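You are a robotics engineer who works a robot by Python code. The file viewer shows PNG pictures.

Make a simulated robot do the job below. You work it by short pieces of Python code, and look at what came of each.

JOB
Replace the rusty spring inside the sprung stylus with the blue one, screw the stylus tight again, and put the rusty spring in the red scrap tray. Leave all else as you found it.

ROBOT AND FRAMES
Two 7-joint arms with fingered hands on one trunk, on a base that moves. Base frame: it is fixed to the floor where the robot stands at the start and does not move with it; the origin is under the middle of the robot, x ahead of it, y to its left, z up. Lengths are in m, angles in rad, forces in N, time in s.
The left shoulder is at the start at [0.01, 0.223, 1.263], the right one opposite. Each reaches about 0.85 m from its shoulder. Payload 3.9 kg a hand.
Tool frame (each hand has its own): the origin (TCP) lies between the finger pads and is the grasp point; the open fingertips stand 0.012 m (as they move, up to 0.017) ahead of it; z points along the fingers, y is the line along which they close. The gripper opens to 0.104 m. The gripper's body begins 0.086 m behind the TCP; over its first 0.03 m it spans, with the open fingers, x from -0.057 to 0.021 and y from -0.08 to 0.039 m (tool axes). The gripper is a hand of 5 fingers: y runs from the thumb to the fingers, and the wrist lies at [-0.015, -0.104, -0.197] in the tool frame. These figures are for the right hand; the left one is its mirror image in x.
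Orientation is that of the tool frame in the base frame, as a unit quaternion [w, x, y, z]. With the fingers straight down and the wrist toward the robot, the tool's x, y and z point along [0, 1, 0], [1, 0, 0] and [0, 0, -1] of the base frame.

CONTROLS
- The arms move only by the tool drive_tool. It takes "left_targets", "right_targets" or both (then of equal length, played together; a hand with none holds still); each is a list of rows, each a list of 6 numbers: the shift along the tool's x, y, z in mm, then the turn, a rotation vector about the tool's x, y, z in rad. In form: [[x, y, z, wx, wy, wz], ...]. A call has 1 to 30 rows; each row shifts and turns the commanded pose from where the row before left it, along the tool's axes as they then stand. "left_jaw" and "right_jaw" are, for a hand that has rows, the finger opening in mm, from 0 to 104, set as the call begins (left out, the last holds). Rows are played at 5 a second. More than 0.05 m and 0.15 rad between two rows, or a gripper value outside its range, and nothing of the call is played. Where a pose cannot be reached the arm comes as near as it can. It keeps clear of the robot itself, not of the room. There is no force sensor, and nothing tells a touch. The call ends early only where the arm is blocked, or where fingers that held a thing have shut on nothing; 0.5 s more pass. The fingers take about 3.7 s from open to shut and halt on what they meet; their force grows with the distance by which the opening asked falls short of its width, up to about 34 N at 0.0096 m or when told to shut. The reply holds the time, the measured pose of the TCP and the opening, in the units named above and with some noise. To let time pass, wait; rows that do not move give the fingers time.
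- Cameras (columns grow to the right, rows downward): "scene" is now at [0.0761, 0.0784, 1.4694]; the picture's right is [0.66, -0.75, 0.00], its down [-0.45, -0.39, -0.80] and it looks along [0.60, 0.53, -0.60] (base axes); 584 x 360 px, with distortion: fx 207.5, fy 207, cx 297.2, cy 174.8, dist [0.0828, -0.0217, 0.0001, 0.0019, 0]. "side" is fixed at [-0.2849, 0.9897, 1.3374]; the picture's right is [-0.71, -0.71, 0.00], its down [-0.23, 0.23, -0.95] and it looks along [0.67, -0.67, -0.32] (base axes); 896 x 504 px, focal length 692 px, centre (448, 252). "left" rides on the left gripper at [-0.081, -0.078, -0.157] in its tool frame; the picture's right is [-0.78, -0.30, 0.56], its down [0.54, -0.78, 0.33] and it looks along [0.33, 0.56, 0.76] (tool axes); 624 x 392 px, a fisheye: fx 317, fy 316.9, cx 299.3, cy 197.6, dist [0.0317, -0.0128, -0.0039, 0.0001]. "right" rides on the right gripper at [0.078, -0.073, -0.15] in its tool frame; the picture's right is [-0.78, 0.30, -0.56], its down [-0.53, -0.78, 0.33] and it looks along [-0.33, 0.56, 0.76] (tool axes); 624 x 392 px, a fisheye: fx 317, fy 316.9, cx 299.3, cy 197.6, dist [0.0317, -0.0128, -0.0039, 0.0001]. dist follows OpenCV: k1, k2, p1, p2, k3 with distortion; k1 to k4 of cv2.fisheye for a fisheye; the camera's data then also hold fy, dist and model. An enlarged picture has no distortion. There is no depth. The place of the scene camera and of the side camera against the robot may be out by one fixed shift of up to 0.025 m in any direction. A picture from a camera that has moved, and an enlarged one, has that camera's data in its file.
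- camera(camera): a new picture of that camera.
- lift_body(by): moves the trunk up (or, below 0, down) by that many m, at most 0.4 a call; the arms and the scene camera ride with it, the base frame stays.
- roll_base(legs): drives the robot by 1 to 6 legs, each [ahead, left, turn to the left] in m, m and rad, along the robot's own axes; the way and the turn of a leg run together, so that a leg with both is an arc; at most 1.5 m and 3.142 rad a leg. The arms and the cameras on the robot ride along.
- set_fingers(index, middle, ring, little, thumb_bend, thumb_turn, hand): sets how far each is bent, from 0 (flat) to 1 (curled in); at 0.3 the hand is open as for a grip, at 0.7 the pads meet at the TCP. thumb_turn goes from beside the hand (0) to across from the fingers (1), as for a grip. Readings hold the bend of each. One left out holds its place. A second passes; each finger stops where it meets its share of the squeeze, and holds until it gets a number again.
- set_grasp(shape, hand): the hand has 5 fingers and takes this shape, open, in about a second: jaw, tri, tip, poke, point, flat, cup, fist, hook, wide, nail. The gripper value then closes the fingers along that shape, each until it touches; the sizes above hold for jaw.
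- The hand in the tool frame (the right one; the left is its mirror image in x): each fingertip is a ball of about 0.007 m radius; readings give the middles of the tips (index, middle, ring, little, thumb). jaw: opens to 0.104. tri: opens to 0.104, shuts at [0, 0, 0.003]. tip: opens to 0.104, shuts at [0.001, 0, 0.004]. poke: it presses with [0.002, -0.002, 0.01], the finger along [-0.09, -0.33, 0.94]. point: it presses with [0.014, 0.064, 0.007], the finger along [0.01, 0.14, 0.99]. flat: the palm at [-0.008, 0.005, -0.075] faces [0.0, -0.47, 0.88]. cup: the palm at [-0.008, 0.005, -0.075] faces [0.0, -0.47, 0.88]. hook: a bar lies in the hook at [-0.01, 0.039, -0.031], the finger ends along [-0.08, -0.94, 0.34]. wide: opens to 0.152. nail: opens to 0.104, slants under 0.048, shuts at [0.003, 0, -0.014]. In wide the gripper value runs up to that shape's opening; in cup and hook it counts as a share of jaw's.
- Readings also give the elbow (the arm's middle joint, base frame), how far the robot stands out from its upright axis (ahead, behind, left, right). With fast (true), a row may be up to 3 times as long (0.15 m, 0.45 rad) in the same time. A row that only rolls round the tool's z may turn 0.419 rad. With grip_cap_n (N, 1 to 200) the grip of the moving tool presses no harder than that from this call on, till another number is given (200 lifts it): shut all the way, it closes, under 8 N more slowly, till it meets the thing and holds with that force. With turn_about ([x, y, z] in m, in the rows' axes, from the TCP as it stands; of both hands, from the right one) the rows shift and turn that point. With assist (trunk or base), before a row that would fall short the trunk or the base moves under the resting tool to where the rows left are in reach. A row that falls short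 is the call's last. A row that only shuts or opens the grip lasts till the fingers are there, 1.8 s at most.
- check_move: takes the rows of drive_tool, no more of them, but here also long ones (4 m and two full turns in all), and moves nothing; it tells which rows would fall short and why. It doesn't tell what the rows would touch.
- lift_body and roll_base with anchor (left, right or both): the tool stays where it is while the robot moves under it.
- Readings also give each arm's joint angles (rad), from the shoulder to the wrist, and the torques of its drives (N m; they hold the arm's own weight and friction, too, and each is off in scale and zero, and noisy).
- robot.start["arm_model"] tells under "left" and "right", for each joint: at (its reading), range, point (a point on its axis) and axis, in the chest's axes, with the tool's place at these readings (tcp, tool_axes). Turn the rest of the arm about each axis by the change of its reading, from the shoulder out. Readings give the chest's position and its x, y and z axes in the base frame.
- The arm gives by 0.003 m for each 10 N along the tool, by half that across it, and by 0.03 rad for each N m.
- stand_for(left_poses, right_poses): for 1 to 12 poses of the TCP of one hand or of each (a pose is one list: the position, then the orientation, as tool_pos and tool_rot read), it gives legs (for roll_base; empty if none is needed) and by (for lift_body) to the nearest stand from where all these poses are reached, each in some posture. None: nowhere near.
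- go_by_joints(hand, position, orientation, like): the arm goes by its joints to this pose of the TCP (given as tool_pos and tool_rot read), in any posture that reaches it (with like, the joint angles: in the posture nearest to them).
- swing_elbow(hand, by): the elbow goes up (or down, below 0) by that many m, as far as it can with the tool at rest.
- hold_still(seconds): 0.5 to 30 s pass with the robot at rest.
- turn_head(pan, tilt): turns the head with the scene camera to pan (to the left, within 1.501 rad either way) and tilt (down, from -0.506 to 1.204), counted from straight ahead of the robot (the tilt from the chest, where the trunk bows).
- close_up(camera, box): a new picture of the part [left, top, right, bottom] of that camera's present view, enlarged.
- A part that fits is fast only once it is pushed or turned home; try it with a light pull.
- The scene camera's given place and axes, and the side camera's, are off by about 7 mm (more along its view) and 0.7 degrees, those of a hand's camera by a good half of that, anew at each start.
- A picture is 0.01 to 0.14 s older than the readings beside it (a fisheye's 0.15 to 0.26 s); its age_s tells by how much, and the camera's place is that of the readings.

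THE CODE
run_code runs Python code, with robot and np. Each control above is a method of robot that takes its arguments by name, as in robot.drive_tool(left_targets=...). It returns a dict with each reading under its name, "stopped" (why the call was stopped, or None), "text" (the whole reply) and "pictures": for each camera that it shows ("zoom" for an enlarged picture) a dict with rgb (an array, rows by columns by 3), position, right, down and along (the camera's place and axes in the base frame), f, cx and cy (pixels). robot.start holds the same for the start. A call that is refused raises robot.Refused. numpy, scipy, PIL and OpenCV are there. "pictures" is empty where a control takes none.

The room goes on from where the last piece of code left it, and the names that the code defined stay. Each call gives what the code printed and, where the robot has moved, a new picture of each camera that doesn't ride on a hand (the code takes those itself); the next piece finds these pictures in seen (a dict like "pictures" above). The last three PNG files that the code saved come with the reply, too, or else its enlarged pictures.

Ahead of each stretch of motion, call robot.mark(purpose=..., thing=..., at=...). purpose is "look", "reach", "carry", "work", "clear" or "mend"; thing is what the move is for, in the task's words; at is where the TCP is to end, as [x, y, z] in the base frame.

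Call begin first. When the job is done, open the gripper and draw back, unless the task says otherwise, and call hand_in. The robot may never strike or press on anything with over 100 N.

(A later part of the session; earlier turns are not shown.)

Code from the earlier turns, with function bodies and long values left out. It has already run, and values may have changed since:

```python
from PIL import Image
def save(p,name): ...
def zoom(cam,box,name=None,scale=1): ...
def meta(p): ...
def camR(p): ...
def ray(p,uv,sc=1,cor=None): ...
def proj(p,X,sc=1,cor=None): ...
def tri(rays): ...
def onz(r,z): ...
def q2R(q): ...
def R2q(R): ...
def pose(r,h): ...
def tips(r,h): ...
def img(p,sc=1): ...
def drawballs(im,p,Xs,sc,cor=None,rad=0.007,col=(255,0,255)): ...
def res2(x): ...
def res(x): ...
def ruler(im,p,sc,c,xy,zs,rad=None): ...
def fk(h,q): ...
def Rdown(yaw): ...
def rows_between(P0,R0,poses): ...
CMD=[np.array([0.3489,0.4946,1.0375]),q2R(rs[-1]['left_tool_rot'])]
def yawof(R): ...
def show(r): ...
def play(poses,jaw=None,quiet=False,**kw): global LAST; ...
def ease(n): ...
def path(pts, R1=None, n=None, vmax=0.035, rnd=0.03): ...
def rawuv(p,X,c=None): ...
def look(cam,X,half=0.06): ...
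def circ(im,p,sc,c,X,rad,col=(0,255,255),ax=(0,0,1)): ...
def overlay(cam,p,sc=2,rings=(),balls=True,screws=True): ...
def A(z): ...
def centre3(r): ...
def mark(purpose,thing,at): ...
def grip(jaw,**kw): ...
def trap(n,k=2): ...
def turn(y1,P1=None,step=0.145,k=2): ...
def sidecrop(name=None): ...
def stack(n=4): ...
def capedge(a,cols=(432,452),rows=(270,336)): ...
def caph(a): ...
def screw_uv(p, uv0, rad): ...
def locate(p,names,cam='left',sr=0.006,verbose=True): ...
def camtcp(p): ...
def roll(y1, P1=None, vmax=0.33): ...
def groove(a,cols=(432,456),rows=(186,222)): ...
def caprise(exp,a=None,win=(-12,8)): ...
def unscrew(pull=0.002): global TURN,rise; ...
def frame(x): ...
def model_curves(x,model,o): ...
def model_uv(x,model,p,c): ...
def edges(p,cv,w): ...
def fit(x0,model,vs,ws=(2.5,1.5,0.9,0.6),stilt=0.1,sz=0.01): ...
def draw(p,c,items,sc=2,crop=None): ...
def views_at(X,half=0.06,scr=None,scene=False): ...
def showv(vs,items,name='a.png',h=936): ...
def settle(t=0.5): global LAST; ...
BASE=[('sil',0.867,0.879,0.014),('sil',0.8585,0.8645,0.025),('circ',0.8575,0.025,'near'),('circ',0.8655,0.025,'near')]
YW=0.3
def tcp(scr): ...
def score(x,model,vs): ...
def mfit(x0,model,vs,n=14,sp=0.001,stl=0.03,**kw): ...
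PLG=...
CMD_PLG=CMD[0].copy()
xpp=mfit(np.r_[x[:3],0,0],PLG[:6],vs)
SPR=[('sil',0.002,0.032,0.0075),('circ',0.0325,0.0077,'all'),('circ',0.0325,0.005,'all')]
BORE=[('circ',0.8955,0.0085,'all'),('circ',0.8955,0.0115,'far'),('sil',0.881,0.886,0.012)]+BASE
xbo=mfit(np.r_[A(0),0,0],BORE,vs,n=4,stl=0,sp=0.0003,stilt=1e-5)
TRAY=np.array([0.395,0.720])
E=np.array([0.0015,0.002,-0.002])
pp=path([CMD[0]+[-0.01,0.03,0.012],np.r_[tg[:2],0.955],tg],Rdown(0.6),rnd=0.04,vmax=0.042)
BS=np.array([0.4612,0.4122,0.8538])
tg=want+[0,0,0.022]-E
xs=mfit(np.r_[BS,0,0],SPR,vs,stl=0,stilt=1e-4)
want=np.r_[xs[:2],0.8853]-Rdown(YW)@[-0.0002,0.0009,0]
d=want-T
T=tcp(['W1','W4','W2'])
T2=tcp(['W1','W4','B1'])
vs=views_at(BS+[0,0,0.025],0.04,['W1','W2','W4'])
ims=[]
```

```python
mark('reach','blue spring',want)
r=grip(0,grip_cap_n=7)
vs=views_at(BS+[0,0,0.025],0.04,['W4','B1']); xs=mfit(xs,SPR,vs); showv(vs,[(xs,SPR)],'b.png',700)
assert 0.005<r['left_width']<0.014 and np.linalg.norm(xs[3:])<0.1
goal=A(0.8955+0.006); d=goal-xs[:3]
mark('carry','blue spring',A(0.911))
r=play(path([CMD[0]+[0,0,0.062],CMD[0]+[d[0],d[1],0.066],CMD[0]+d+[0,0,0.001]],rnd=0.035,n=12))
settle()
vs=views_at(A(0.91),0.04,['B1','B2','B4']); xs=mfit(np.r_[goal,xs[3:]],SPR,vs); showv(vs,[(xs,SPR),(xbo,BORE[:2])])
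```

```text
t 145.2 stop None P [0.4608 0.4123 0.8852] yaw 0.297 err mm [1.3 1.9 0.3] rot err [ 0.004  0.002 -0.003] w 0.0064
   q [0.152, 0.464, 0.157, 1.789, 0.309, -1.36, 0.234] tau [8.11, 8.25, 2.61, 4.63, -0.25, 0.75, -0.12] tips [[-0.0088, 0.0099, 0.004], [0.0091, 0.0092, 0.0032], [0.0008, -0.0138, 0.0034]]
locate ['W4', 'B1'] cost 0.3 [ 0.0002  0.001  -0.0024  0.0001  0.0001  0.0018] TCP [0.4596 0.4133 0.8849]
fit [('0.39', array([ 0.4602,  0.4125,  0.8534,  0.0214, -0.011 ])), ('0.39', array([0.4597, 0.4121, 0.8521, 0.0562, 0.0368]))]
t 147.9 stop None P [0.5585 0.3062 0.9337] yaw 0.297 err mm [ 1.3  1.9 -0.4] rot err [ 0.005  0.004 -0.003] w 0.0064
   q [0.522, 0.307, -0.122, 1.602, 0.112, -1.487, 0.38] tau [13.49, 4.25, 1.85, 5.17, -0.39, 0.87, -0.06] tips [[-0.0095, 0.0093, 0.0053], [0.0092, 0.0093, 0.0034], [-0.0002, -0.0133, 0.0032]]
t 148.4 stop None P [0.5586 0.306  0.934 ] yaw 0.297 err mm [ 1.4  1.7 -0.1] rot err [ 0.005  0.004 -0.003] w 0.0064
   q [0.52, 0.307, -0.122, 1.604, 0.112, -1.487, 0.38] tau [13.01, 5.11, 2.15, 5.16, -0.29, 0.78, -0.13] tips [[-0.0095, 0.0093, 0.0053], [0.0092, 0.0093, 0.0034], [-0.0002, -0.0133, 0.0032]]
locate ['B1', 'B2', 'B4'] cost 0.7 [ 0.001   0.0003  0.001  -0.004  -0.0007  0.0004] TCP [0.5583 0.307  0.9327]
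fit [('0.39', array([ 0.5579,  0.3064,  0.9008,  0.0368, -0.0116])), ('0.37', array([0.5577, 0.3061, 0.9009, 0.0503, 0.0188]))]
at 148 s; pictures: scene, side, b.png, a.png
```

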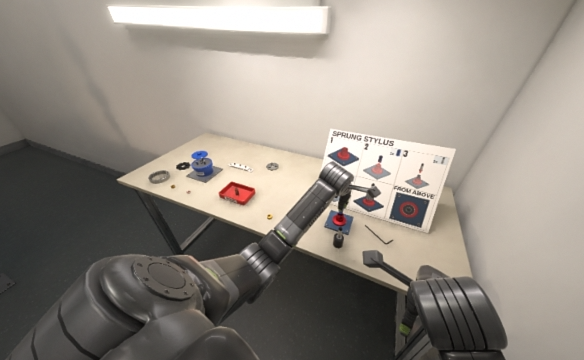

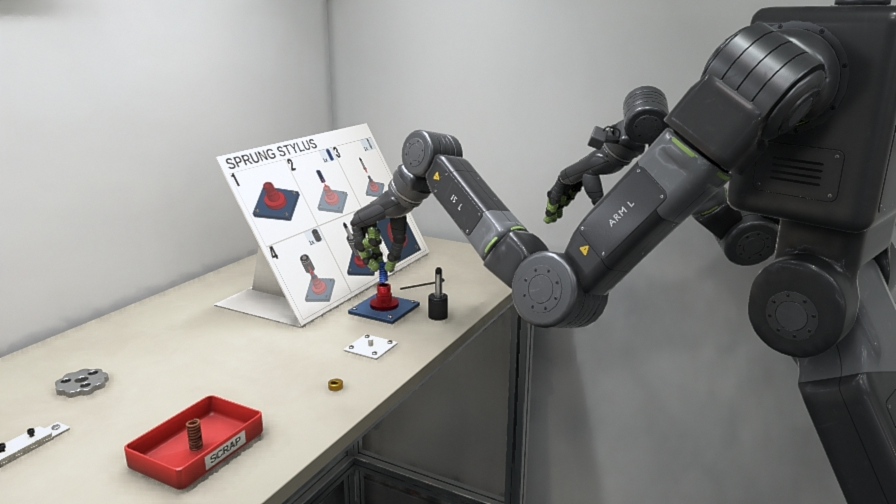

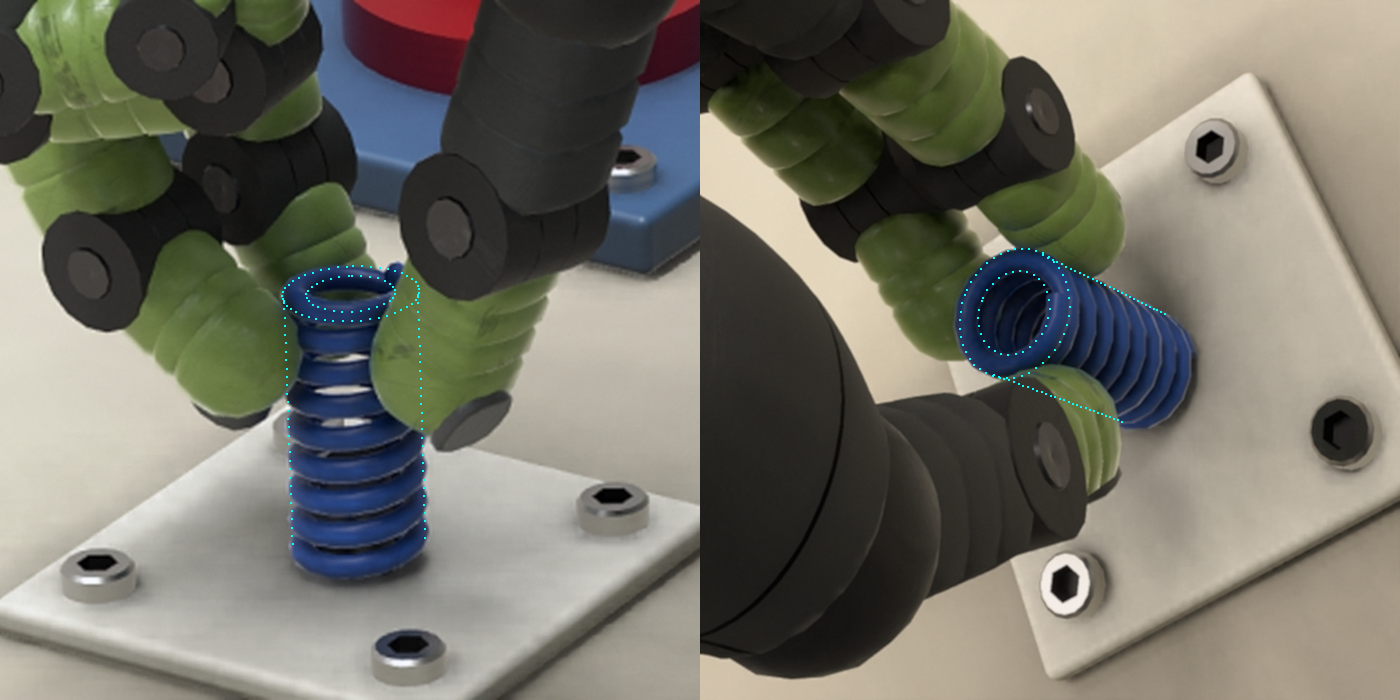

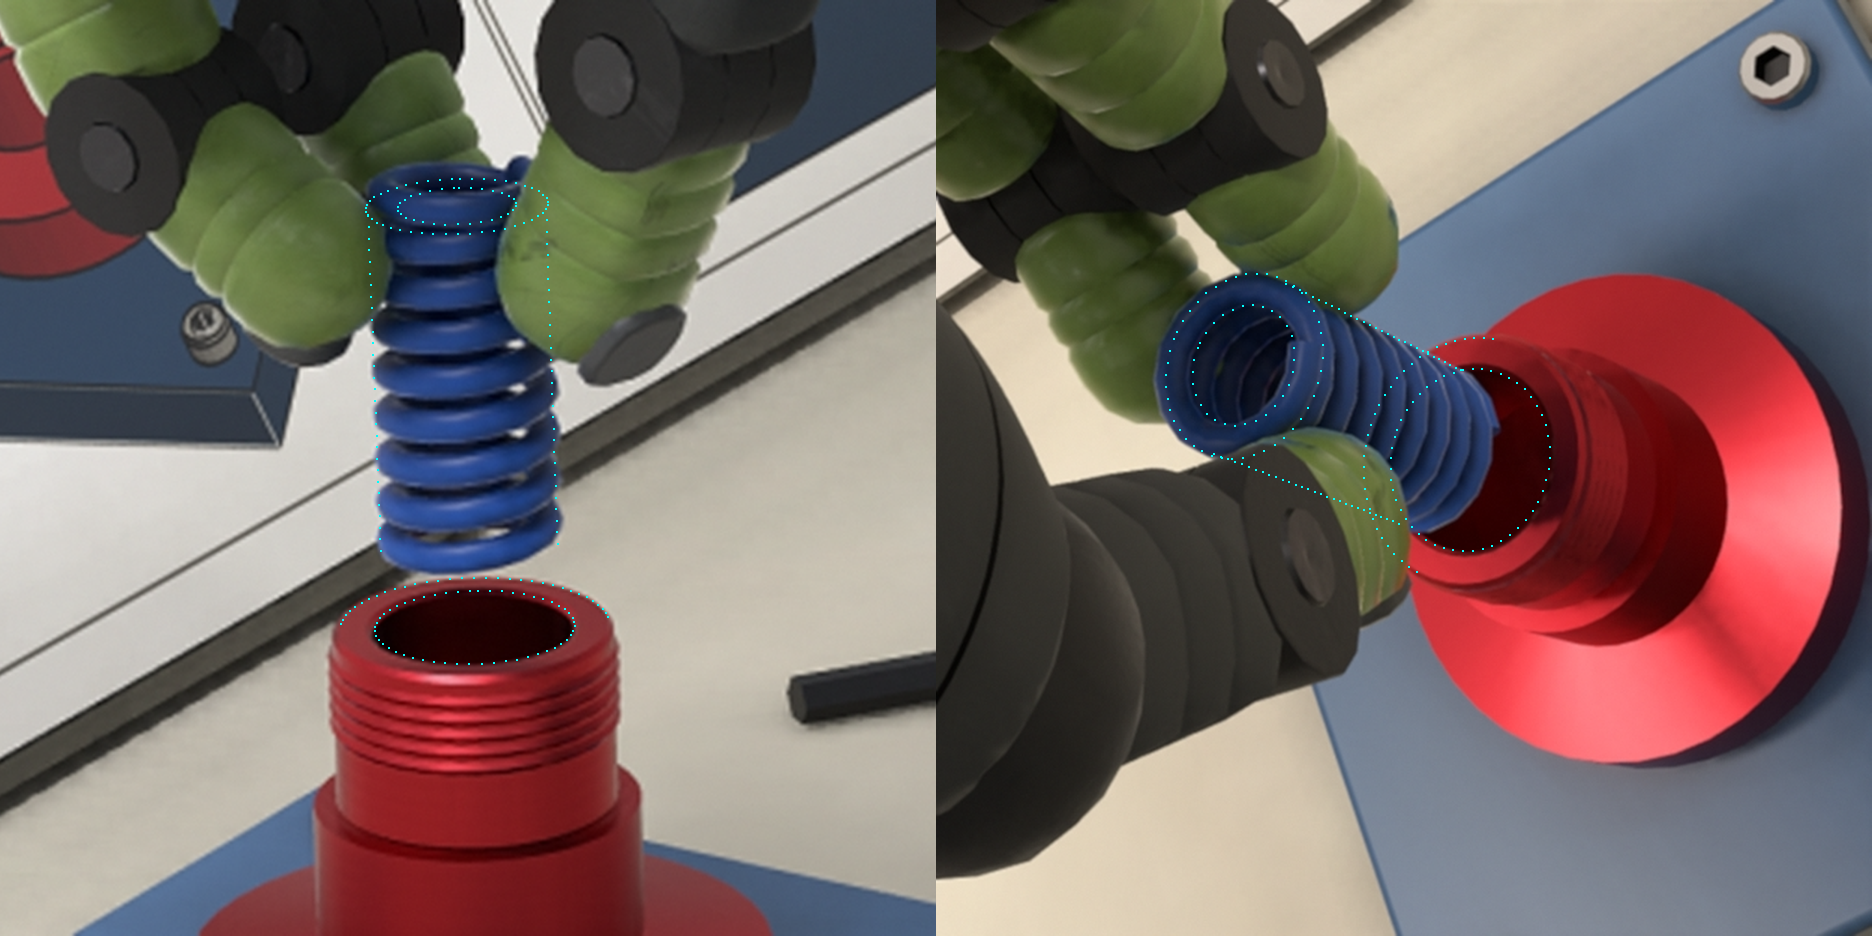

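```python
mark('carry','blue spring',A(0.911))
r=play(path([CMD[0]+[-0.0002,-0.0002,-0.009]],n=4))
vs=views_at(A(0.91),0.04,['B1','B2','B4']); xs=mfit(xs+[0,0,-.008,0,0],SPR,vs); showv(vs,[(xs,SPR),(xbo,BORE[:2])])
```

```text
t 149.7 stop None P [0.56   0.3064 0.9241] yaw 0.297 err mm [ 3.   2.3 -1. ] rot err [ 0.005  0.004 -0.003] w 0.0064
   q [0.51, 0.304, -0.124, 1.588, 0.106, -1.459, 0.384] tau [13.09, 4.71, 1.97, 4.74, -0.26, 0.82, -0.1] tips [[-0.0095, 0.0093, 0.0053], [0.0092, 0.0093, 0.0034], [-0.0002, -0.0133, 0.0032]]
locate ['B1', 'B2', 'B4'] cost 0.7 [ 0.0014 -0.0009 -0.0005 -0.0032 -0.0005  0.0018] TCP [0.5586 0.3065 0.9236]
fit [('0.39', array([0.558 , 0.3053, 0.8915, 0.0532, 0.0308])), ('0.39', array([0.558 , 0.3053, 0.8915, 0.0533, 0.0309]))]
at 150 s; pictures: scene, side, a.png
```

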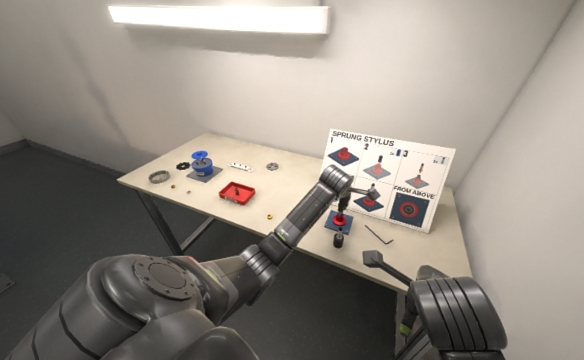

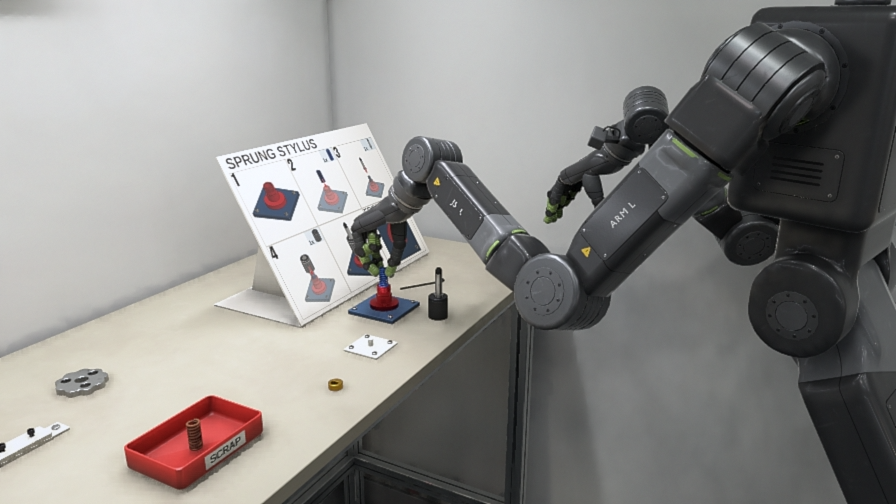

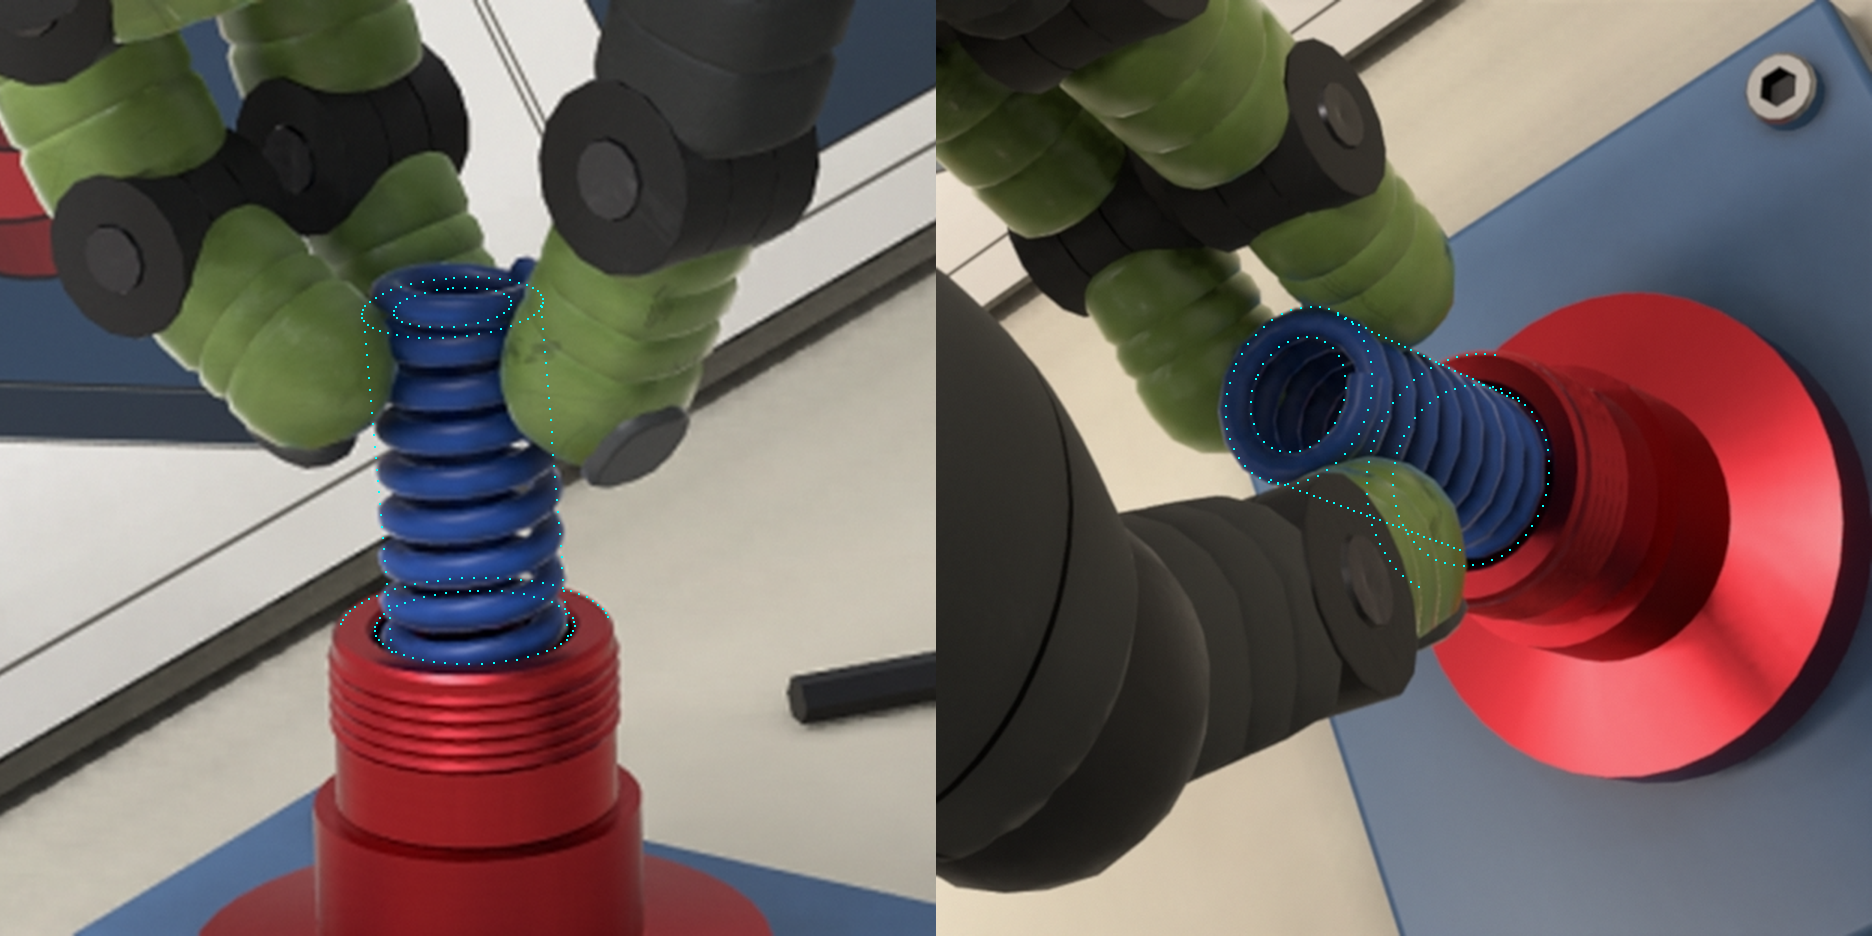

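```python
mark('carry','blue spring',A(0.910))
r=play(path([CMD[0]+[-0.0008,-0.0003,-0.0138]],n=5))
vs=views_at(A(0.91),0.04,['B1','B2','B4']); showv(vs,[],'b.png',700)
mark('clear','blue spring',A(0.93))
r=grip(25)
vs=views_at(A(0.91),0.04,['B1','B2','B4']); T=tcp(['B1','B2','B4'])
SPT=[('sil',0.018,0.032,0.0075)]+SPR[1:]
xs=mfit(np.r_[A(0.8797),0,0],SPT,vs,stl=0,stilt=1e-4); showv(vs,[(xs,SPT)])
```

```text
t 151.8 stop None P [0.5588 0.3069 0.9114] yaw 0.297 err mm [2.6 3.1 0.1] rot err [ 0.004  0.002 -0.003] w 0.0064
   q [0.489, 0.304, -0.124, 1.573, 0.103, -1.424, 0.386] tau [12.07, 4.9, 2.2, 5.13, -0.24, 0.72, -0.15] tips [[-0.0095, 0.0093, 0.0053], [0.0092, 0.0093, 0.0034], [-0.0002, -0.0133, 0.0032]]
locate ['B1', 'B2', 'B4'] cost 1.1 [ 0.0022 -0.0015 -0.0011 -0.0036 -0.0002  0.0021] TCP [0.558  0.3067 0.9099]
t 153.7 stop None P [0.5588 0.3071 0.9111] yaw 0.297 err mm [ 2.6  3.3 -0.2] rot err [ 0.005  0.004 -0.003] w 0.0246
   q [0.487, 0.304, -0.124, 1.573, 0.101, -1.424, 0.386] tau [12.87, 4.83, 2.1, 5.12, -0.27, 0.74, -0.08] tips [[-0.0091, 0.02, 0.004], [0.0094, 0.0185, 0.0039], [0.0004, -0.0208, 0.0033]]
locate ['B1', 'B2', 'B4'] cost 0.9 [ 0.0016 -0.0008 -0.0008 -0.0036 -0.0004  0.0022] TCP [0.5574 0.3077 0.9094]
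locate ['B1', 'B2', 'B4'] cost 0.9 [ 0.0016 -0.0008 -0.0008 -0.0036 -0.0004  0.0022] TCP [0.5574 0.3077 0.9094]
fit [('0.47', array([ 0.5574,  0.3062,  0.88  , -0.    , -0.    ])), ('0.47', array([ 0.5574,  0.3062,  0.8799, -0.    , -0.    ]))]
at 154 s; pictures: scene, side, b.png, a.png
```

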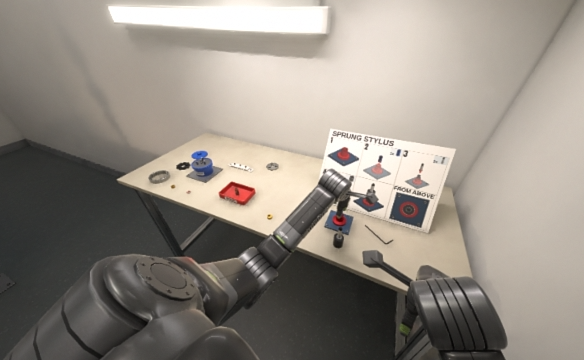

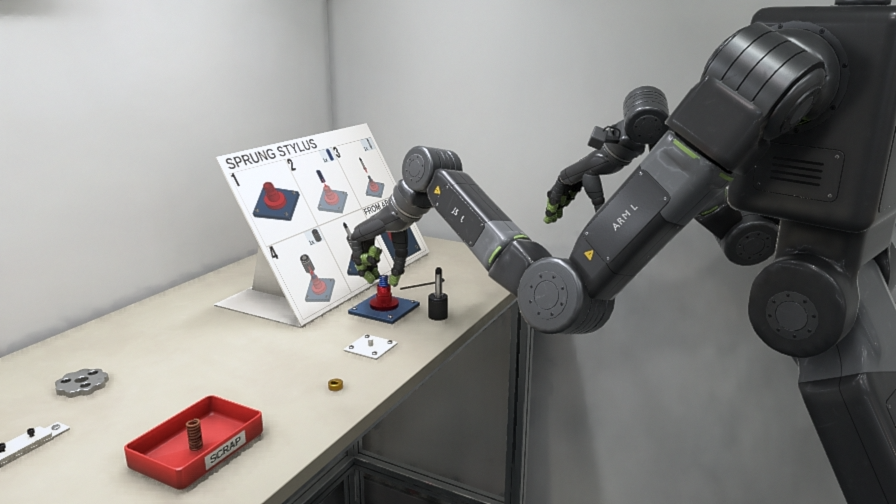

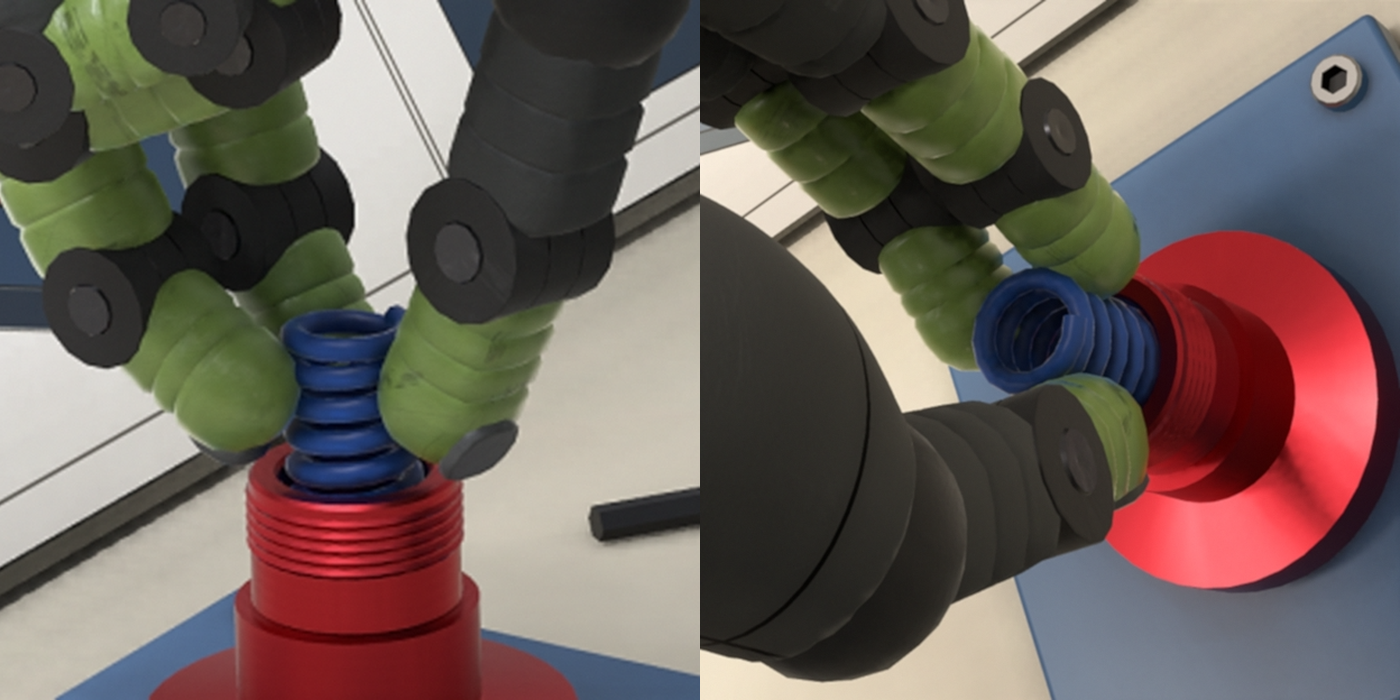

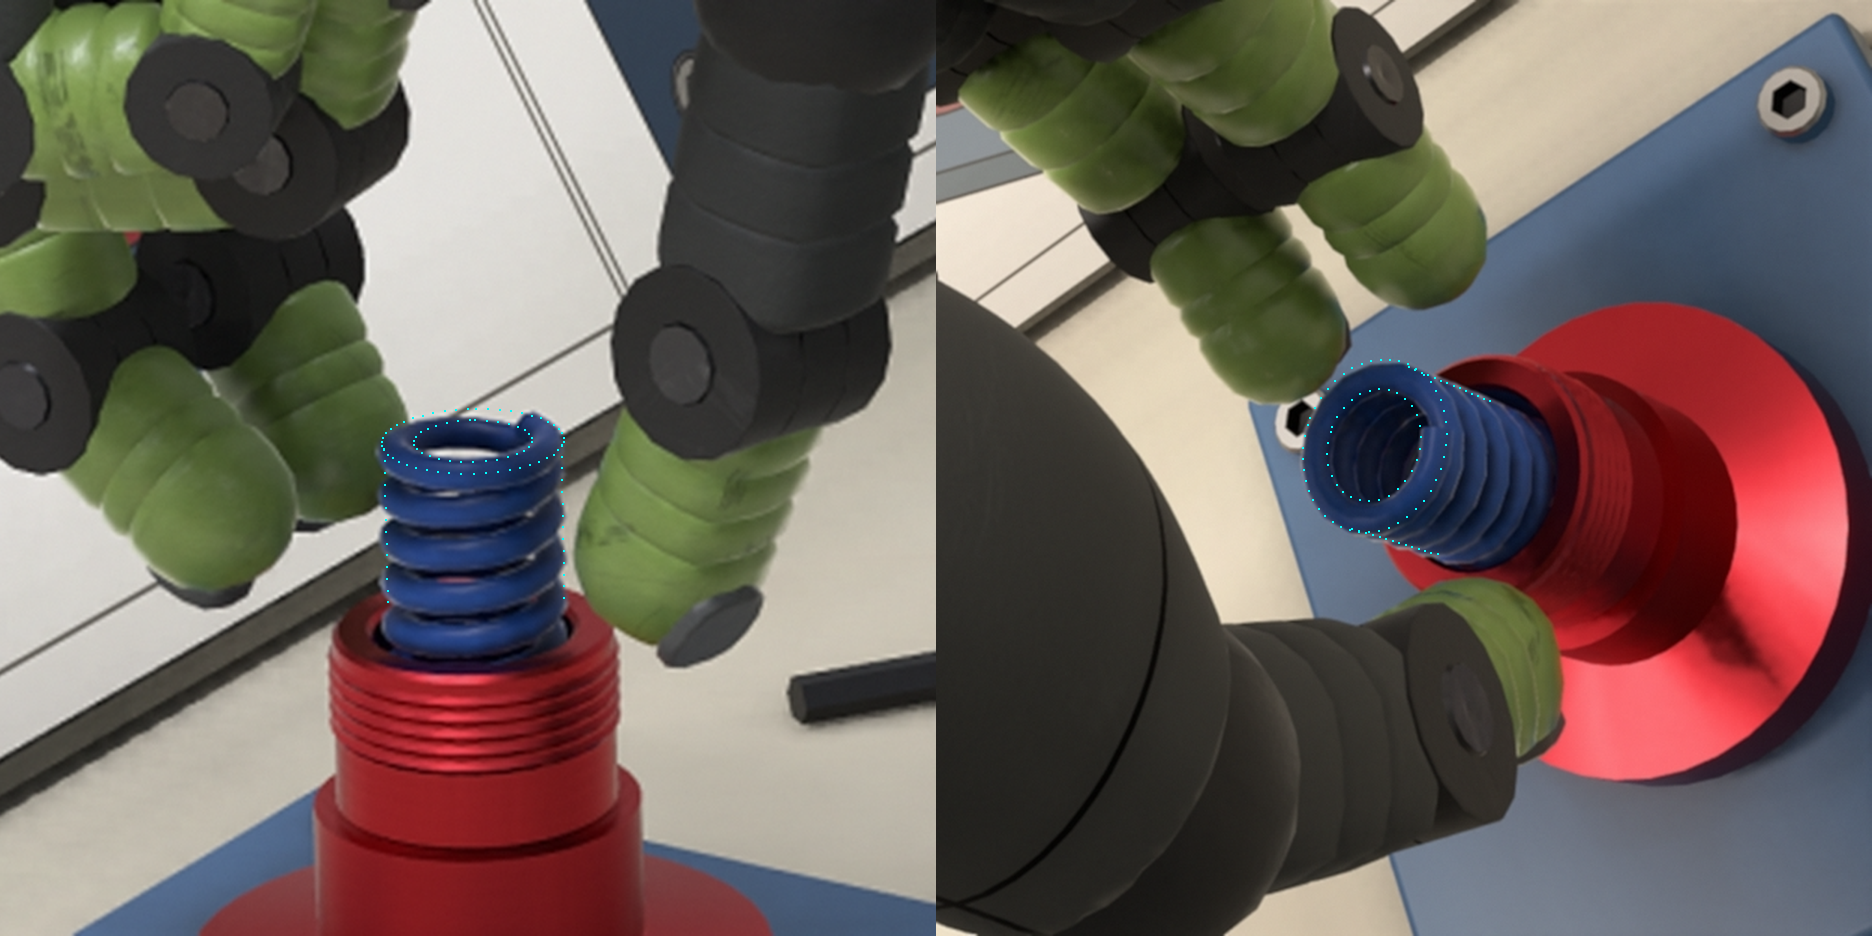

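```python
XS=xs.copy()
mark('reach','plunger of the sprung stylus',[0.4715,0.2585,0.9186])
pp=path([np.r_[CMD[0][:2],0.945],np.r_[(CMD[0][:2]+CMD_PLG[:2])/2,0.972],np.r_[CMD_PLG[:2],0.972],CMD_PLG+[0,0,0.012]],rnd=0.018,n=12)
pp+=[(CMD_PLG+[0,0,dz],CMD[1]) for dz in (0.007,0.002,0)]
r=play(pp)
settle()
vs=views_at(np.r_[xpp[:2],0.905],0.05,['B2','W2']); T=tcp(['B2','W2','B1']); x=mfit(xpp,PLG[:6],vs,n=4); showv(vs,[(x,PLG[:6])])
```

```text
t 157.6 stop None P [0.4734 0.2592 0.9184] yaw 0.297 err mm [ 1.4  4.5 -1.3] rot err [ 0.004  0.002 -0.003] w 0.0246
   q [0.279, 0.276, -0.161, 1.948, 0.024, -1.599, 0.482] tau [10.29, 3.4, 1.66, 4.9, -0.48, 0.63, -0.1] tips [[-0.0091, 0.02, 0.004], [0.0094, 0.0185, 0.0039], [0.0004, -0.0208, 0.0033]]
t 158.1 stop None P [0.4734 0.259  0.9183] yaw 0.297 err mm [ 1.4  4.3 -1.4] rot err [ 0.004  0.002 -0.003] w 0.0246
   q [0.279, 0.276, -0.161, 1.948, 0.024, -1.599, 0.482] tau [9.83, 3.23, 1.78, 5.09, -0.39, 0.74, -0.1] tips [[-0.0091, 0.02, 0.004], [0.0094, 0.0185, 0.0039], [0.0004, -0.0208, 0.0033]]
locate ['B2', 'W2'] cost 1.2 [-0.0005 -0.0003 -0.0055 -0.0009 -0.0017  0.0034] TCP [0.4709 0.2572 0.9203]
locate ['B2', 'W2', 'B1'] cost 3.9 [-0.0003 -0.0013 -0.0049 -0.0044 -0.0015  0.0042] TCP [0.4715 0.2572 0.9199]
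fit [('0.60', array([0.4724, 0.2587, 0.8883, 0.0035, 0.0087])), ('0.60', array([0.4724, 0.2587, 0.8883, 0.0034, 0.0087]))]
at 158 s; pictures: scene, side, a.png
```

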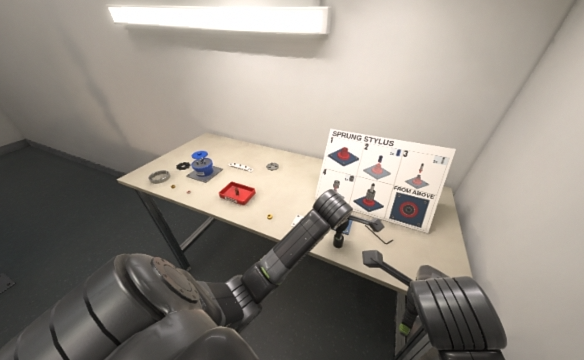

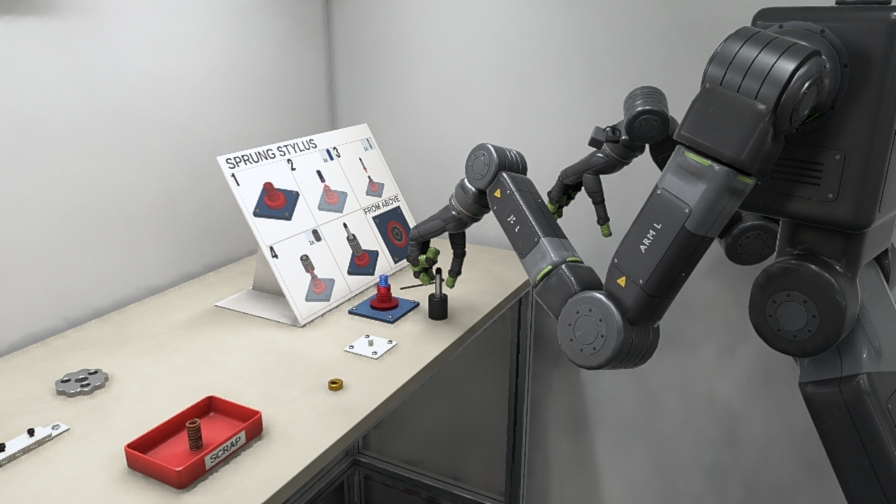

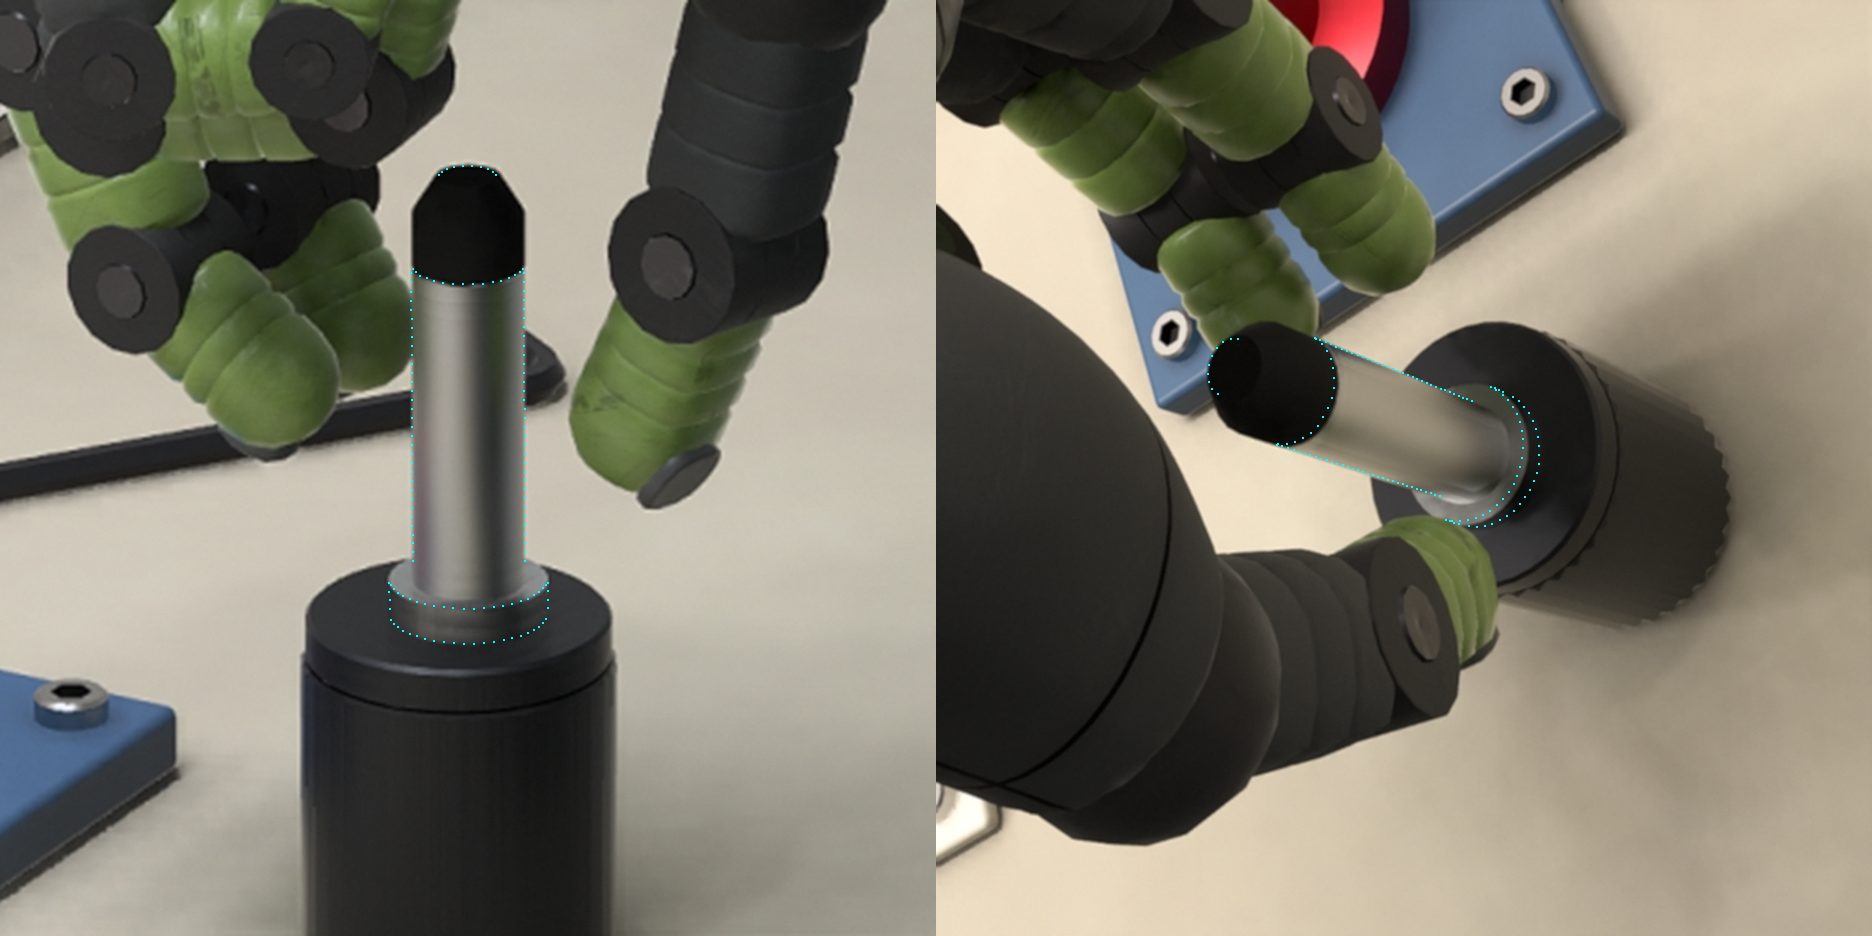

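```python
mark('reach','plunger of the sprung stylus',[0.4715,0.2585,0.9186])
r=grip(0,grip_cap_n=7); CMD_PLG=CMD[0].copy()
vs=views_at(np.r_[xpp[:2],0.905],0.05,['B2','W2']); x=mfit(xpp,PLG[:6],vs,n=6); showv(vs,[(x,PLG[:6])],'b.png',600)
assert np.linalg.norm(x[3:])<0.07
goal=np.r_[XS[:2],0.9325]; d=goal-x[:3]
mark('carry','plunger of the sprung stylus',A(0.944))
r=play(path([CMD[0]+[0,0,0.052],CMD[0]+[d[0],d[1],0.054],CMD[0]+d],rnd=0.028,n=12))
settle()
vs=views_at(A(0.935),0.045,['B1','B2','B4']); x=mfit(np.r_[goal,x[3:]],PLG,vs); xs=mfit(XS,SPT,vs,n=5,stl=0,stilt=1e-4); showv(vs,[(x,PLG),(xs,SPT)])
print('pin end',x[:3]-0.014*frame(x)[1])
```

```text
t 159.9 stop None P [0.4742 0.2568 0.9174] yaw 0.297 err mm [ 2.2  2.1 -2.3] rot err [ 0.004  0.002 -0.003] w 0.0025
   q [0.281, 0.274, -0.162, 1.946, 0.023, -1.599, 0.482] tau [10.01, 3.51, 1.96, 5.06, -0.44, 0.71, -0.06] tips [[-0.0076, 0.0097, 0.0038], [0.0091, 0.0093, 0.004], [-0.0003, -0.0092, 0.0028]]
locate ['B2', 'W2'] cost 1.0 [-0.0005 -0.0001 -0.004  -0.0003 -0.0015  0.0054] TCP [0.4719 0.2575 0.919 ]
fit [('0.43', array([0.4743, 0.258 , 0.8883, 0.0387, 0.0256])), ('0.43', array([0.4744, 0.258 , 0.8883, 0.0357, 0.0249]))]
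t 162.8 stop None P [0.5557 0.3062 0.962 ] yaw 0.297 err mm [ 0.6  3.3 -1.8] rot err [ 0.005  0.004 -0.003] w 0.0016
   q [0.559, 0.305, -0.11, 1.648, 0.115, -1.569, 0.367] tau [13.39, 5.46, 2.31, 5.36, -0.3, 0.84, -0.07] tips [[-0.0076, 0.0097, 0.0038], [0.0091, 0.0093, 0.004], [0.0001, -0.0096, 0.0039]]
t 163.3 stop None P [0.5559 0.3064 0.9621] yaw 0.297 err mm [ 0.8  3.5 -1.7] rot err [ 0.005  0.004 -0.003] w 0.0029
   q [0.559, 0.305, -0.11, 1.648, 0.115, -1.569, 0.367] tau [13.82, 5.14, 2.18, 5.23, -0.32, 0.8, -0.08] tips [[-0.0076, 0.0097, 0.0038], [0.0091, 0.0093, 0.004], [0.0001, -0.0088, 0.0035]]
locate ['B1', 'B2', 'B4'] cost 0.8 [ 0.0004 -0.0015  0.0001 -0.0027 -0.001   0.0017] TCP [0.5565 0.3065 0.9614]
fit [('0.52', array([0.5588, 0.3064, 0.9322, 0.0026, 0.0295])), ('0.52', array([0.5588, 0.3064, 0.9322, 0.0027, 0.0295]))]
fit [('0.49', array([ 0.5575,  0.3064,  0.88  ,  0.    , -0.    ])), ('0.49', array([ 0.5575,  0.3064,  0.88  ,  0.    , -0.    ]))]
pin end [0.5588 0.306  0.9182]
at 163 s; pictures: scene, side, b.png, a.png
```

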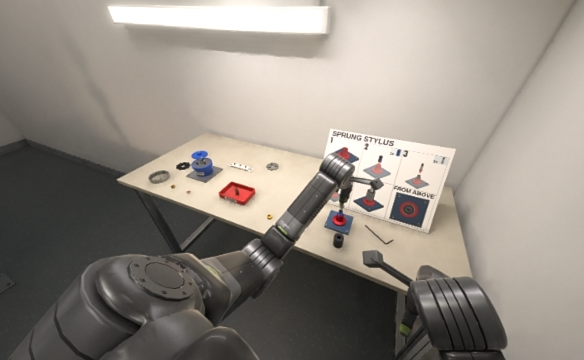

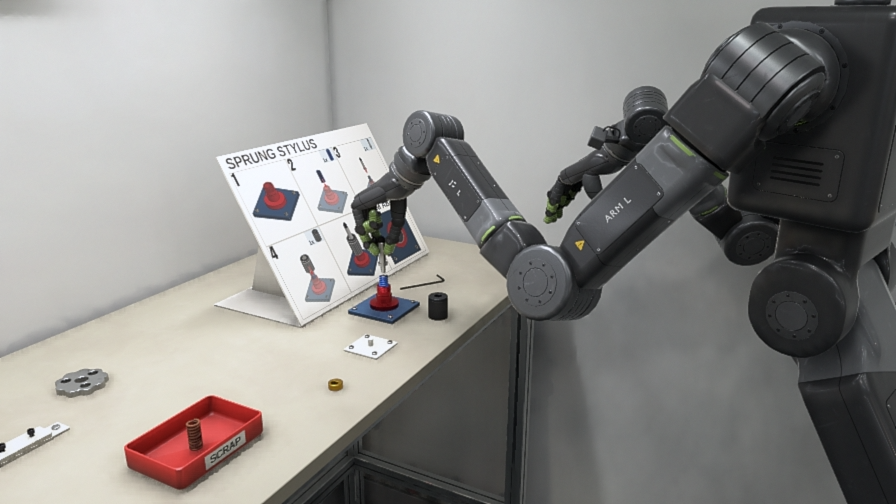

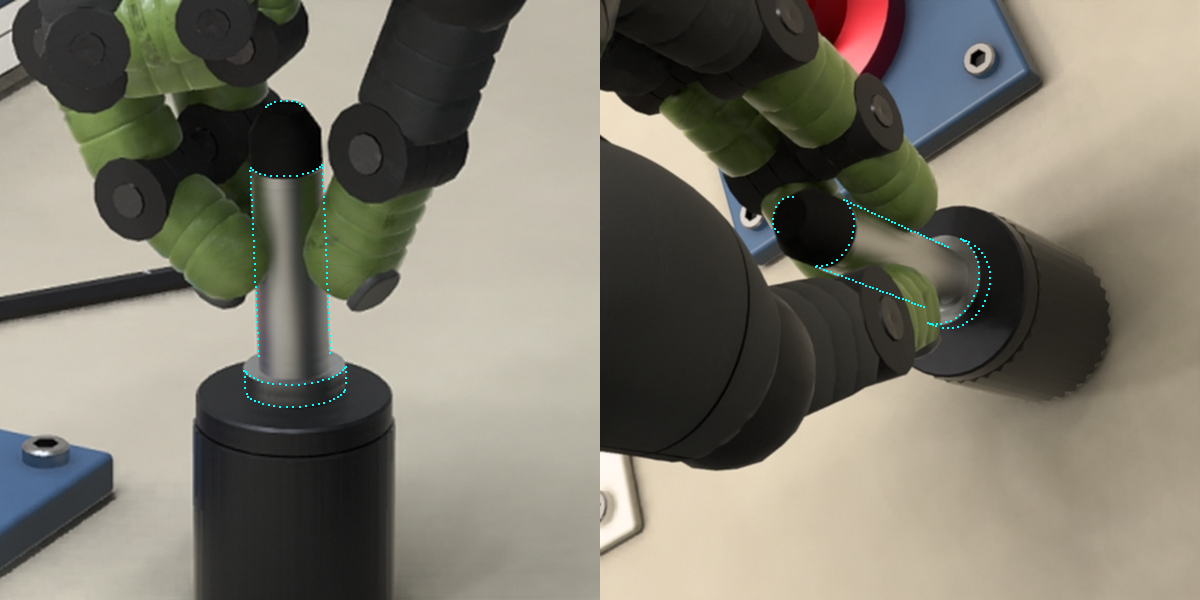

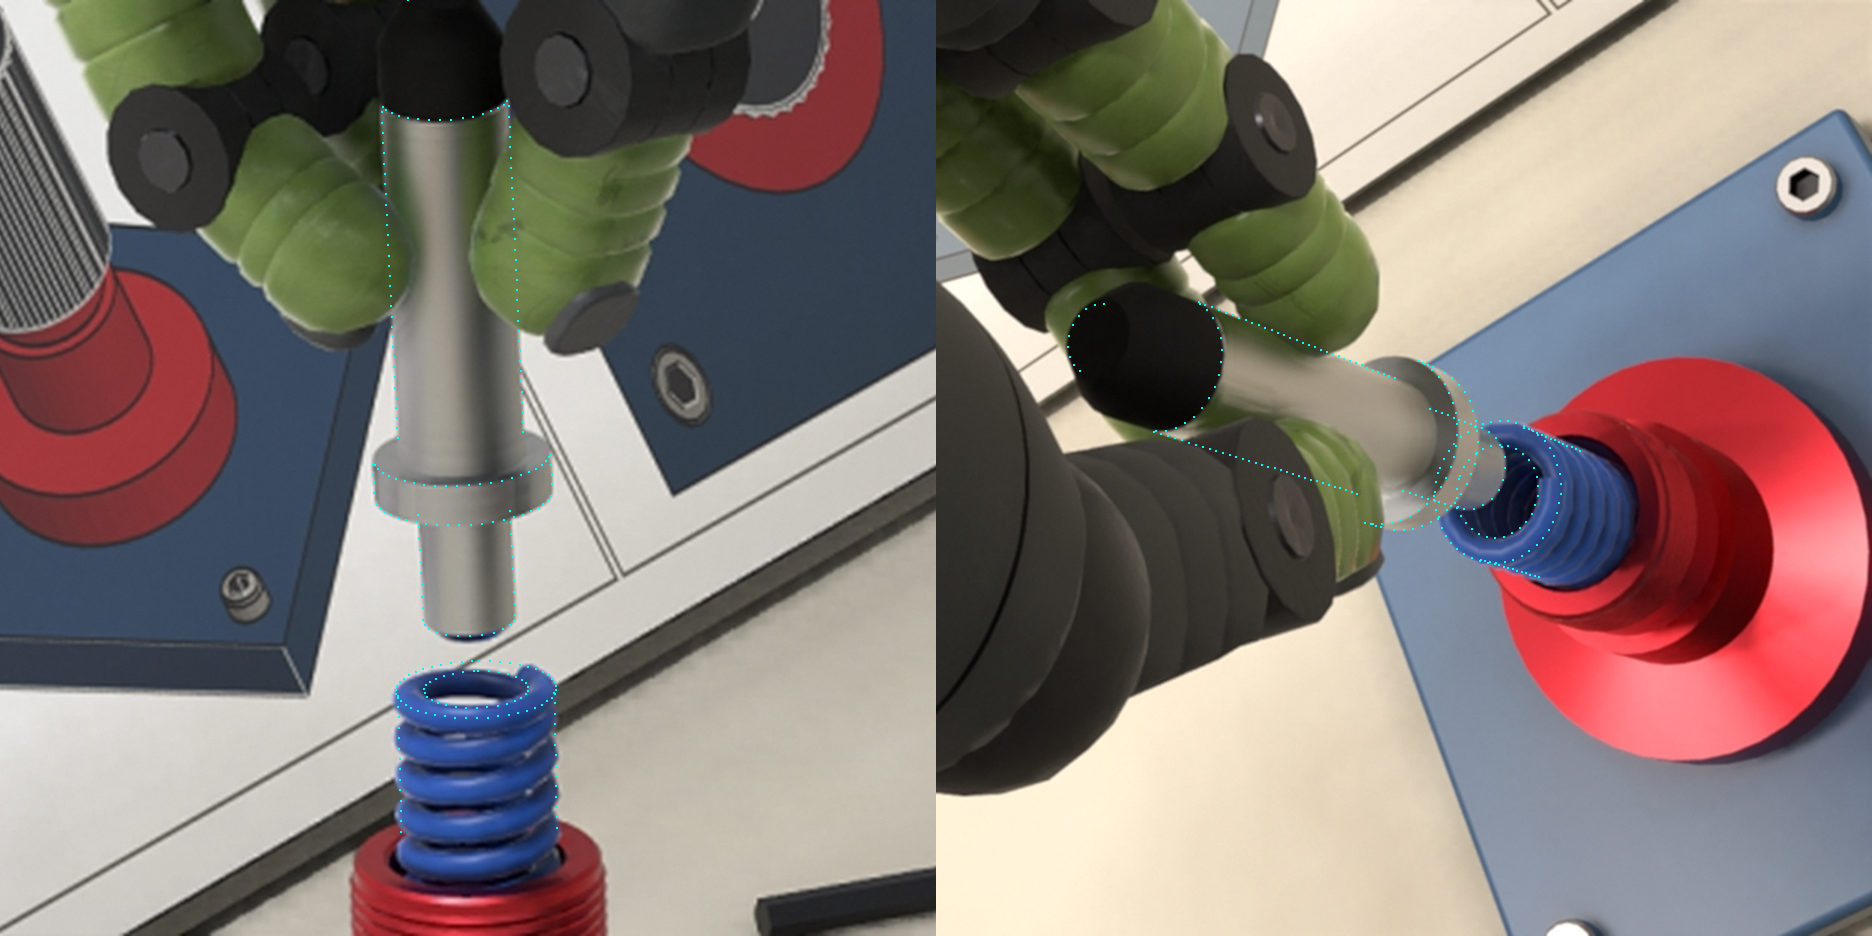

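```python
mark('carry','plunger of the sprung stylus',A(0.944))
r=play(path([CMD[0]+[-0.0014,0.0004,-0.0035]],n=3))
vs=views_at(A(0.935),0.045,['B1','B2','B4']); x=mfit(x+[-.0013,.0004,-.0035,0,0],PLG,vs,n=8); showv(vs,[(x,PLG),(xs,SPT)],'b.png',700)
pe=x[:3]-0.014*frame(x)[1]; e=xs[:2]-pe[:2]; print('pin end',pe,e)
if np.linalg.norm(e)<0.0009:
    r=play(path([CMD[0]+[e[0],e[1],-0.002],CMD[0]+[e[0],e[1]-0.0002,-0.008]],n=4))
    vs=views_at(A(0.935),0.045,['B1','B2','B4']); x=mfit(x+[e[0],e[1],-.008,0,0],PLG[:6],vs,n=8); showv(vs,[(x,PLG),(xs,SPT)])
```

```text
t 164.1 stop None P [0.5575 0.3061 0.9606] yaw 0.297 err mm [3.8 2.8 0.3] rot err [ 0.004  0.002 -0.003] w 0.0029
   q [0.552, 0.305, -0.108, 1.649, 0.115, -1.564, 0.367] tau [13.36, 5.22, 2.39, 5.27, -0.23, 0.91, -0.11] tips [[-0.0076, 0.0097, 0.0038], [0.0091, 0.0093, 0.004], [0.0001, -0.0088, 0.0035]]
locate ['B1', 'B2', 'B4'] cost 0.8 [ 0.0015 -0.0007 -0.0005 -0.0034 -0.0001  0.0009] TCP [0.556  0.3062 0.9598]
fit [('0.53', array([0.5582, 0.3062, 0.9304, 0.0076, 0.0319])), ('0.53', array([0.5582, 0.3062, 0.9304, 0.0076, 0.0319]))]
pin end [0.558  0.3058 0.9164] [-0.0005  0.0006]
t 165.2 stop None P [0.5551 0.3053 0.9517] yaw 0.297 err mm [ 1.9  1.6 -0.6] rot err [ 0.005  0.004 -0.003] w 0.0029
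   q [0.536, 0.304, -0.108, 1.642, 0.112, -1.543, 0.368] tau [13.17, 4.82, 2.65, 4.69, -0.24, 0.88, -0.16] tips [[-0.0076, 0.0097, 0.0038], [0.0091, 0.0093, 0.004], [0.0001, -0.0088, 0.0035]]
locate ['B1', 'B2', 'B4'] cost 0.8 [-0.0003 -0.0011 -0.0008 -0.003  -0.0007  0.0023] TCP [0.5546 0.3067 0.9509]
fit [('0.50', array([0.5569, 0.3069, 0.9212, 0.0077, 0.0328])), ('0.50', array([0.5569, 0.3069, 0.9212, 0.0077, 0.0328]))]
at 165 s; pictures: scene, side, b.png, a.png
```

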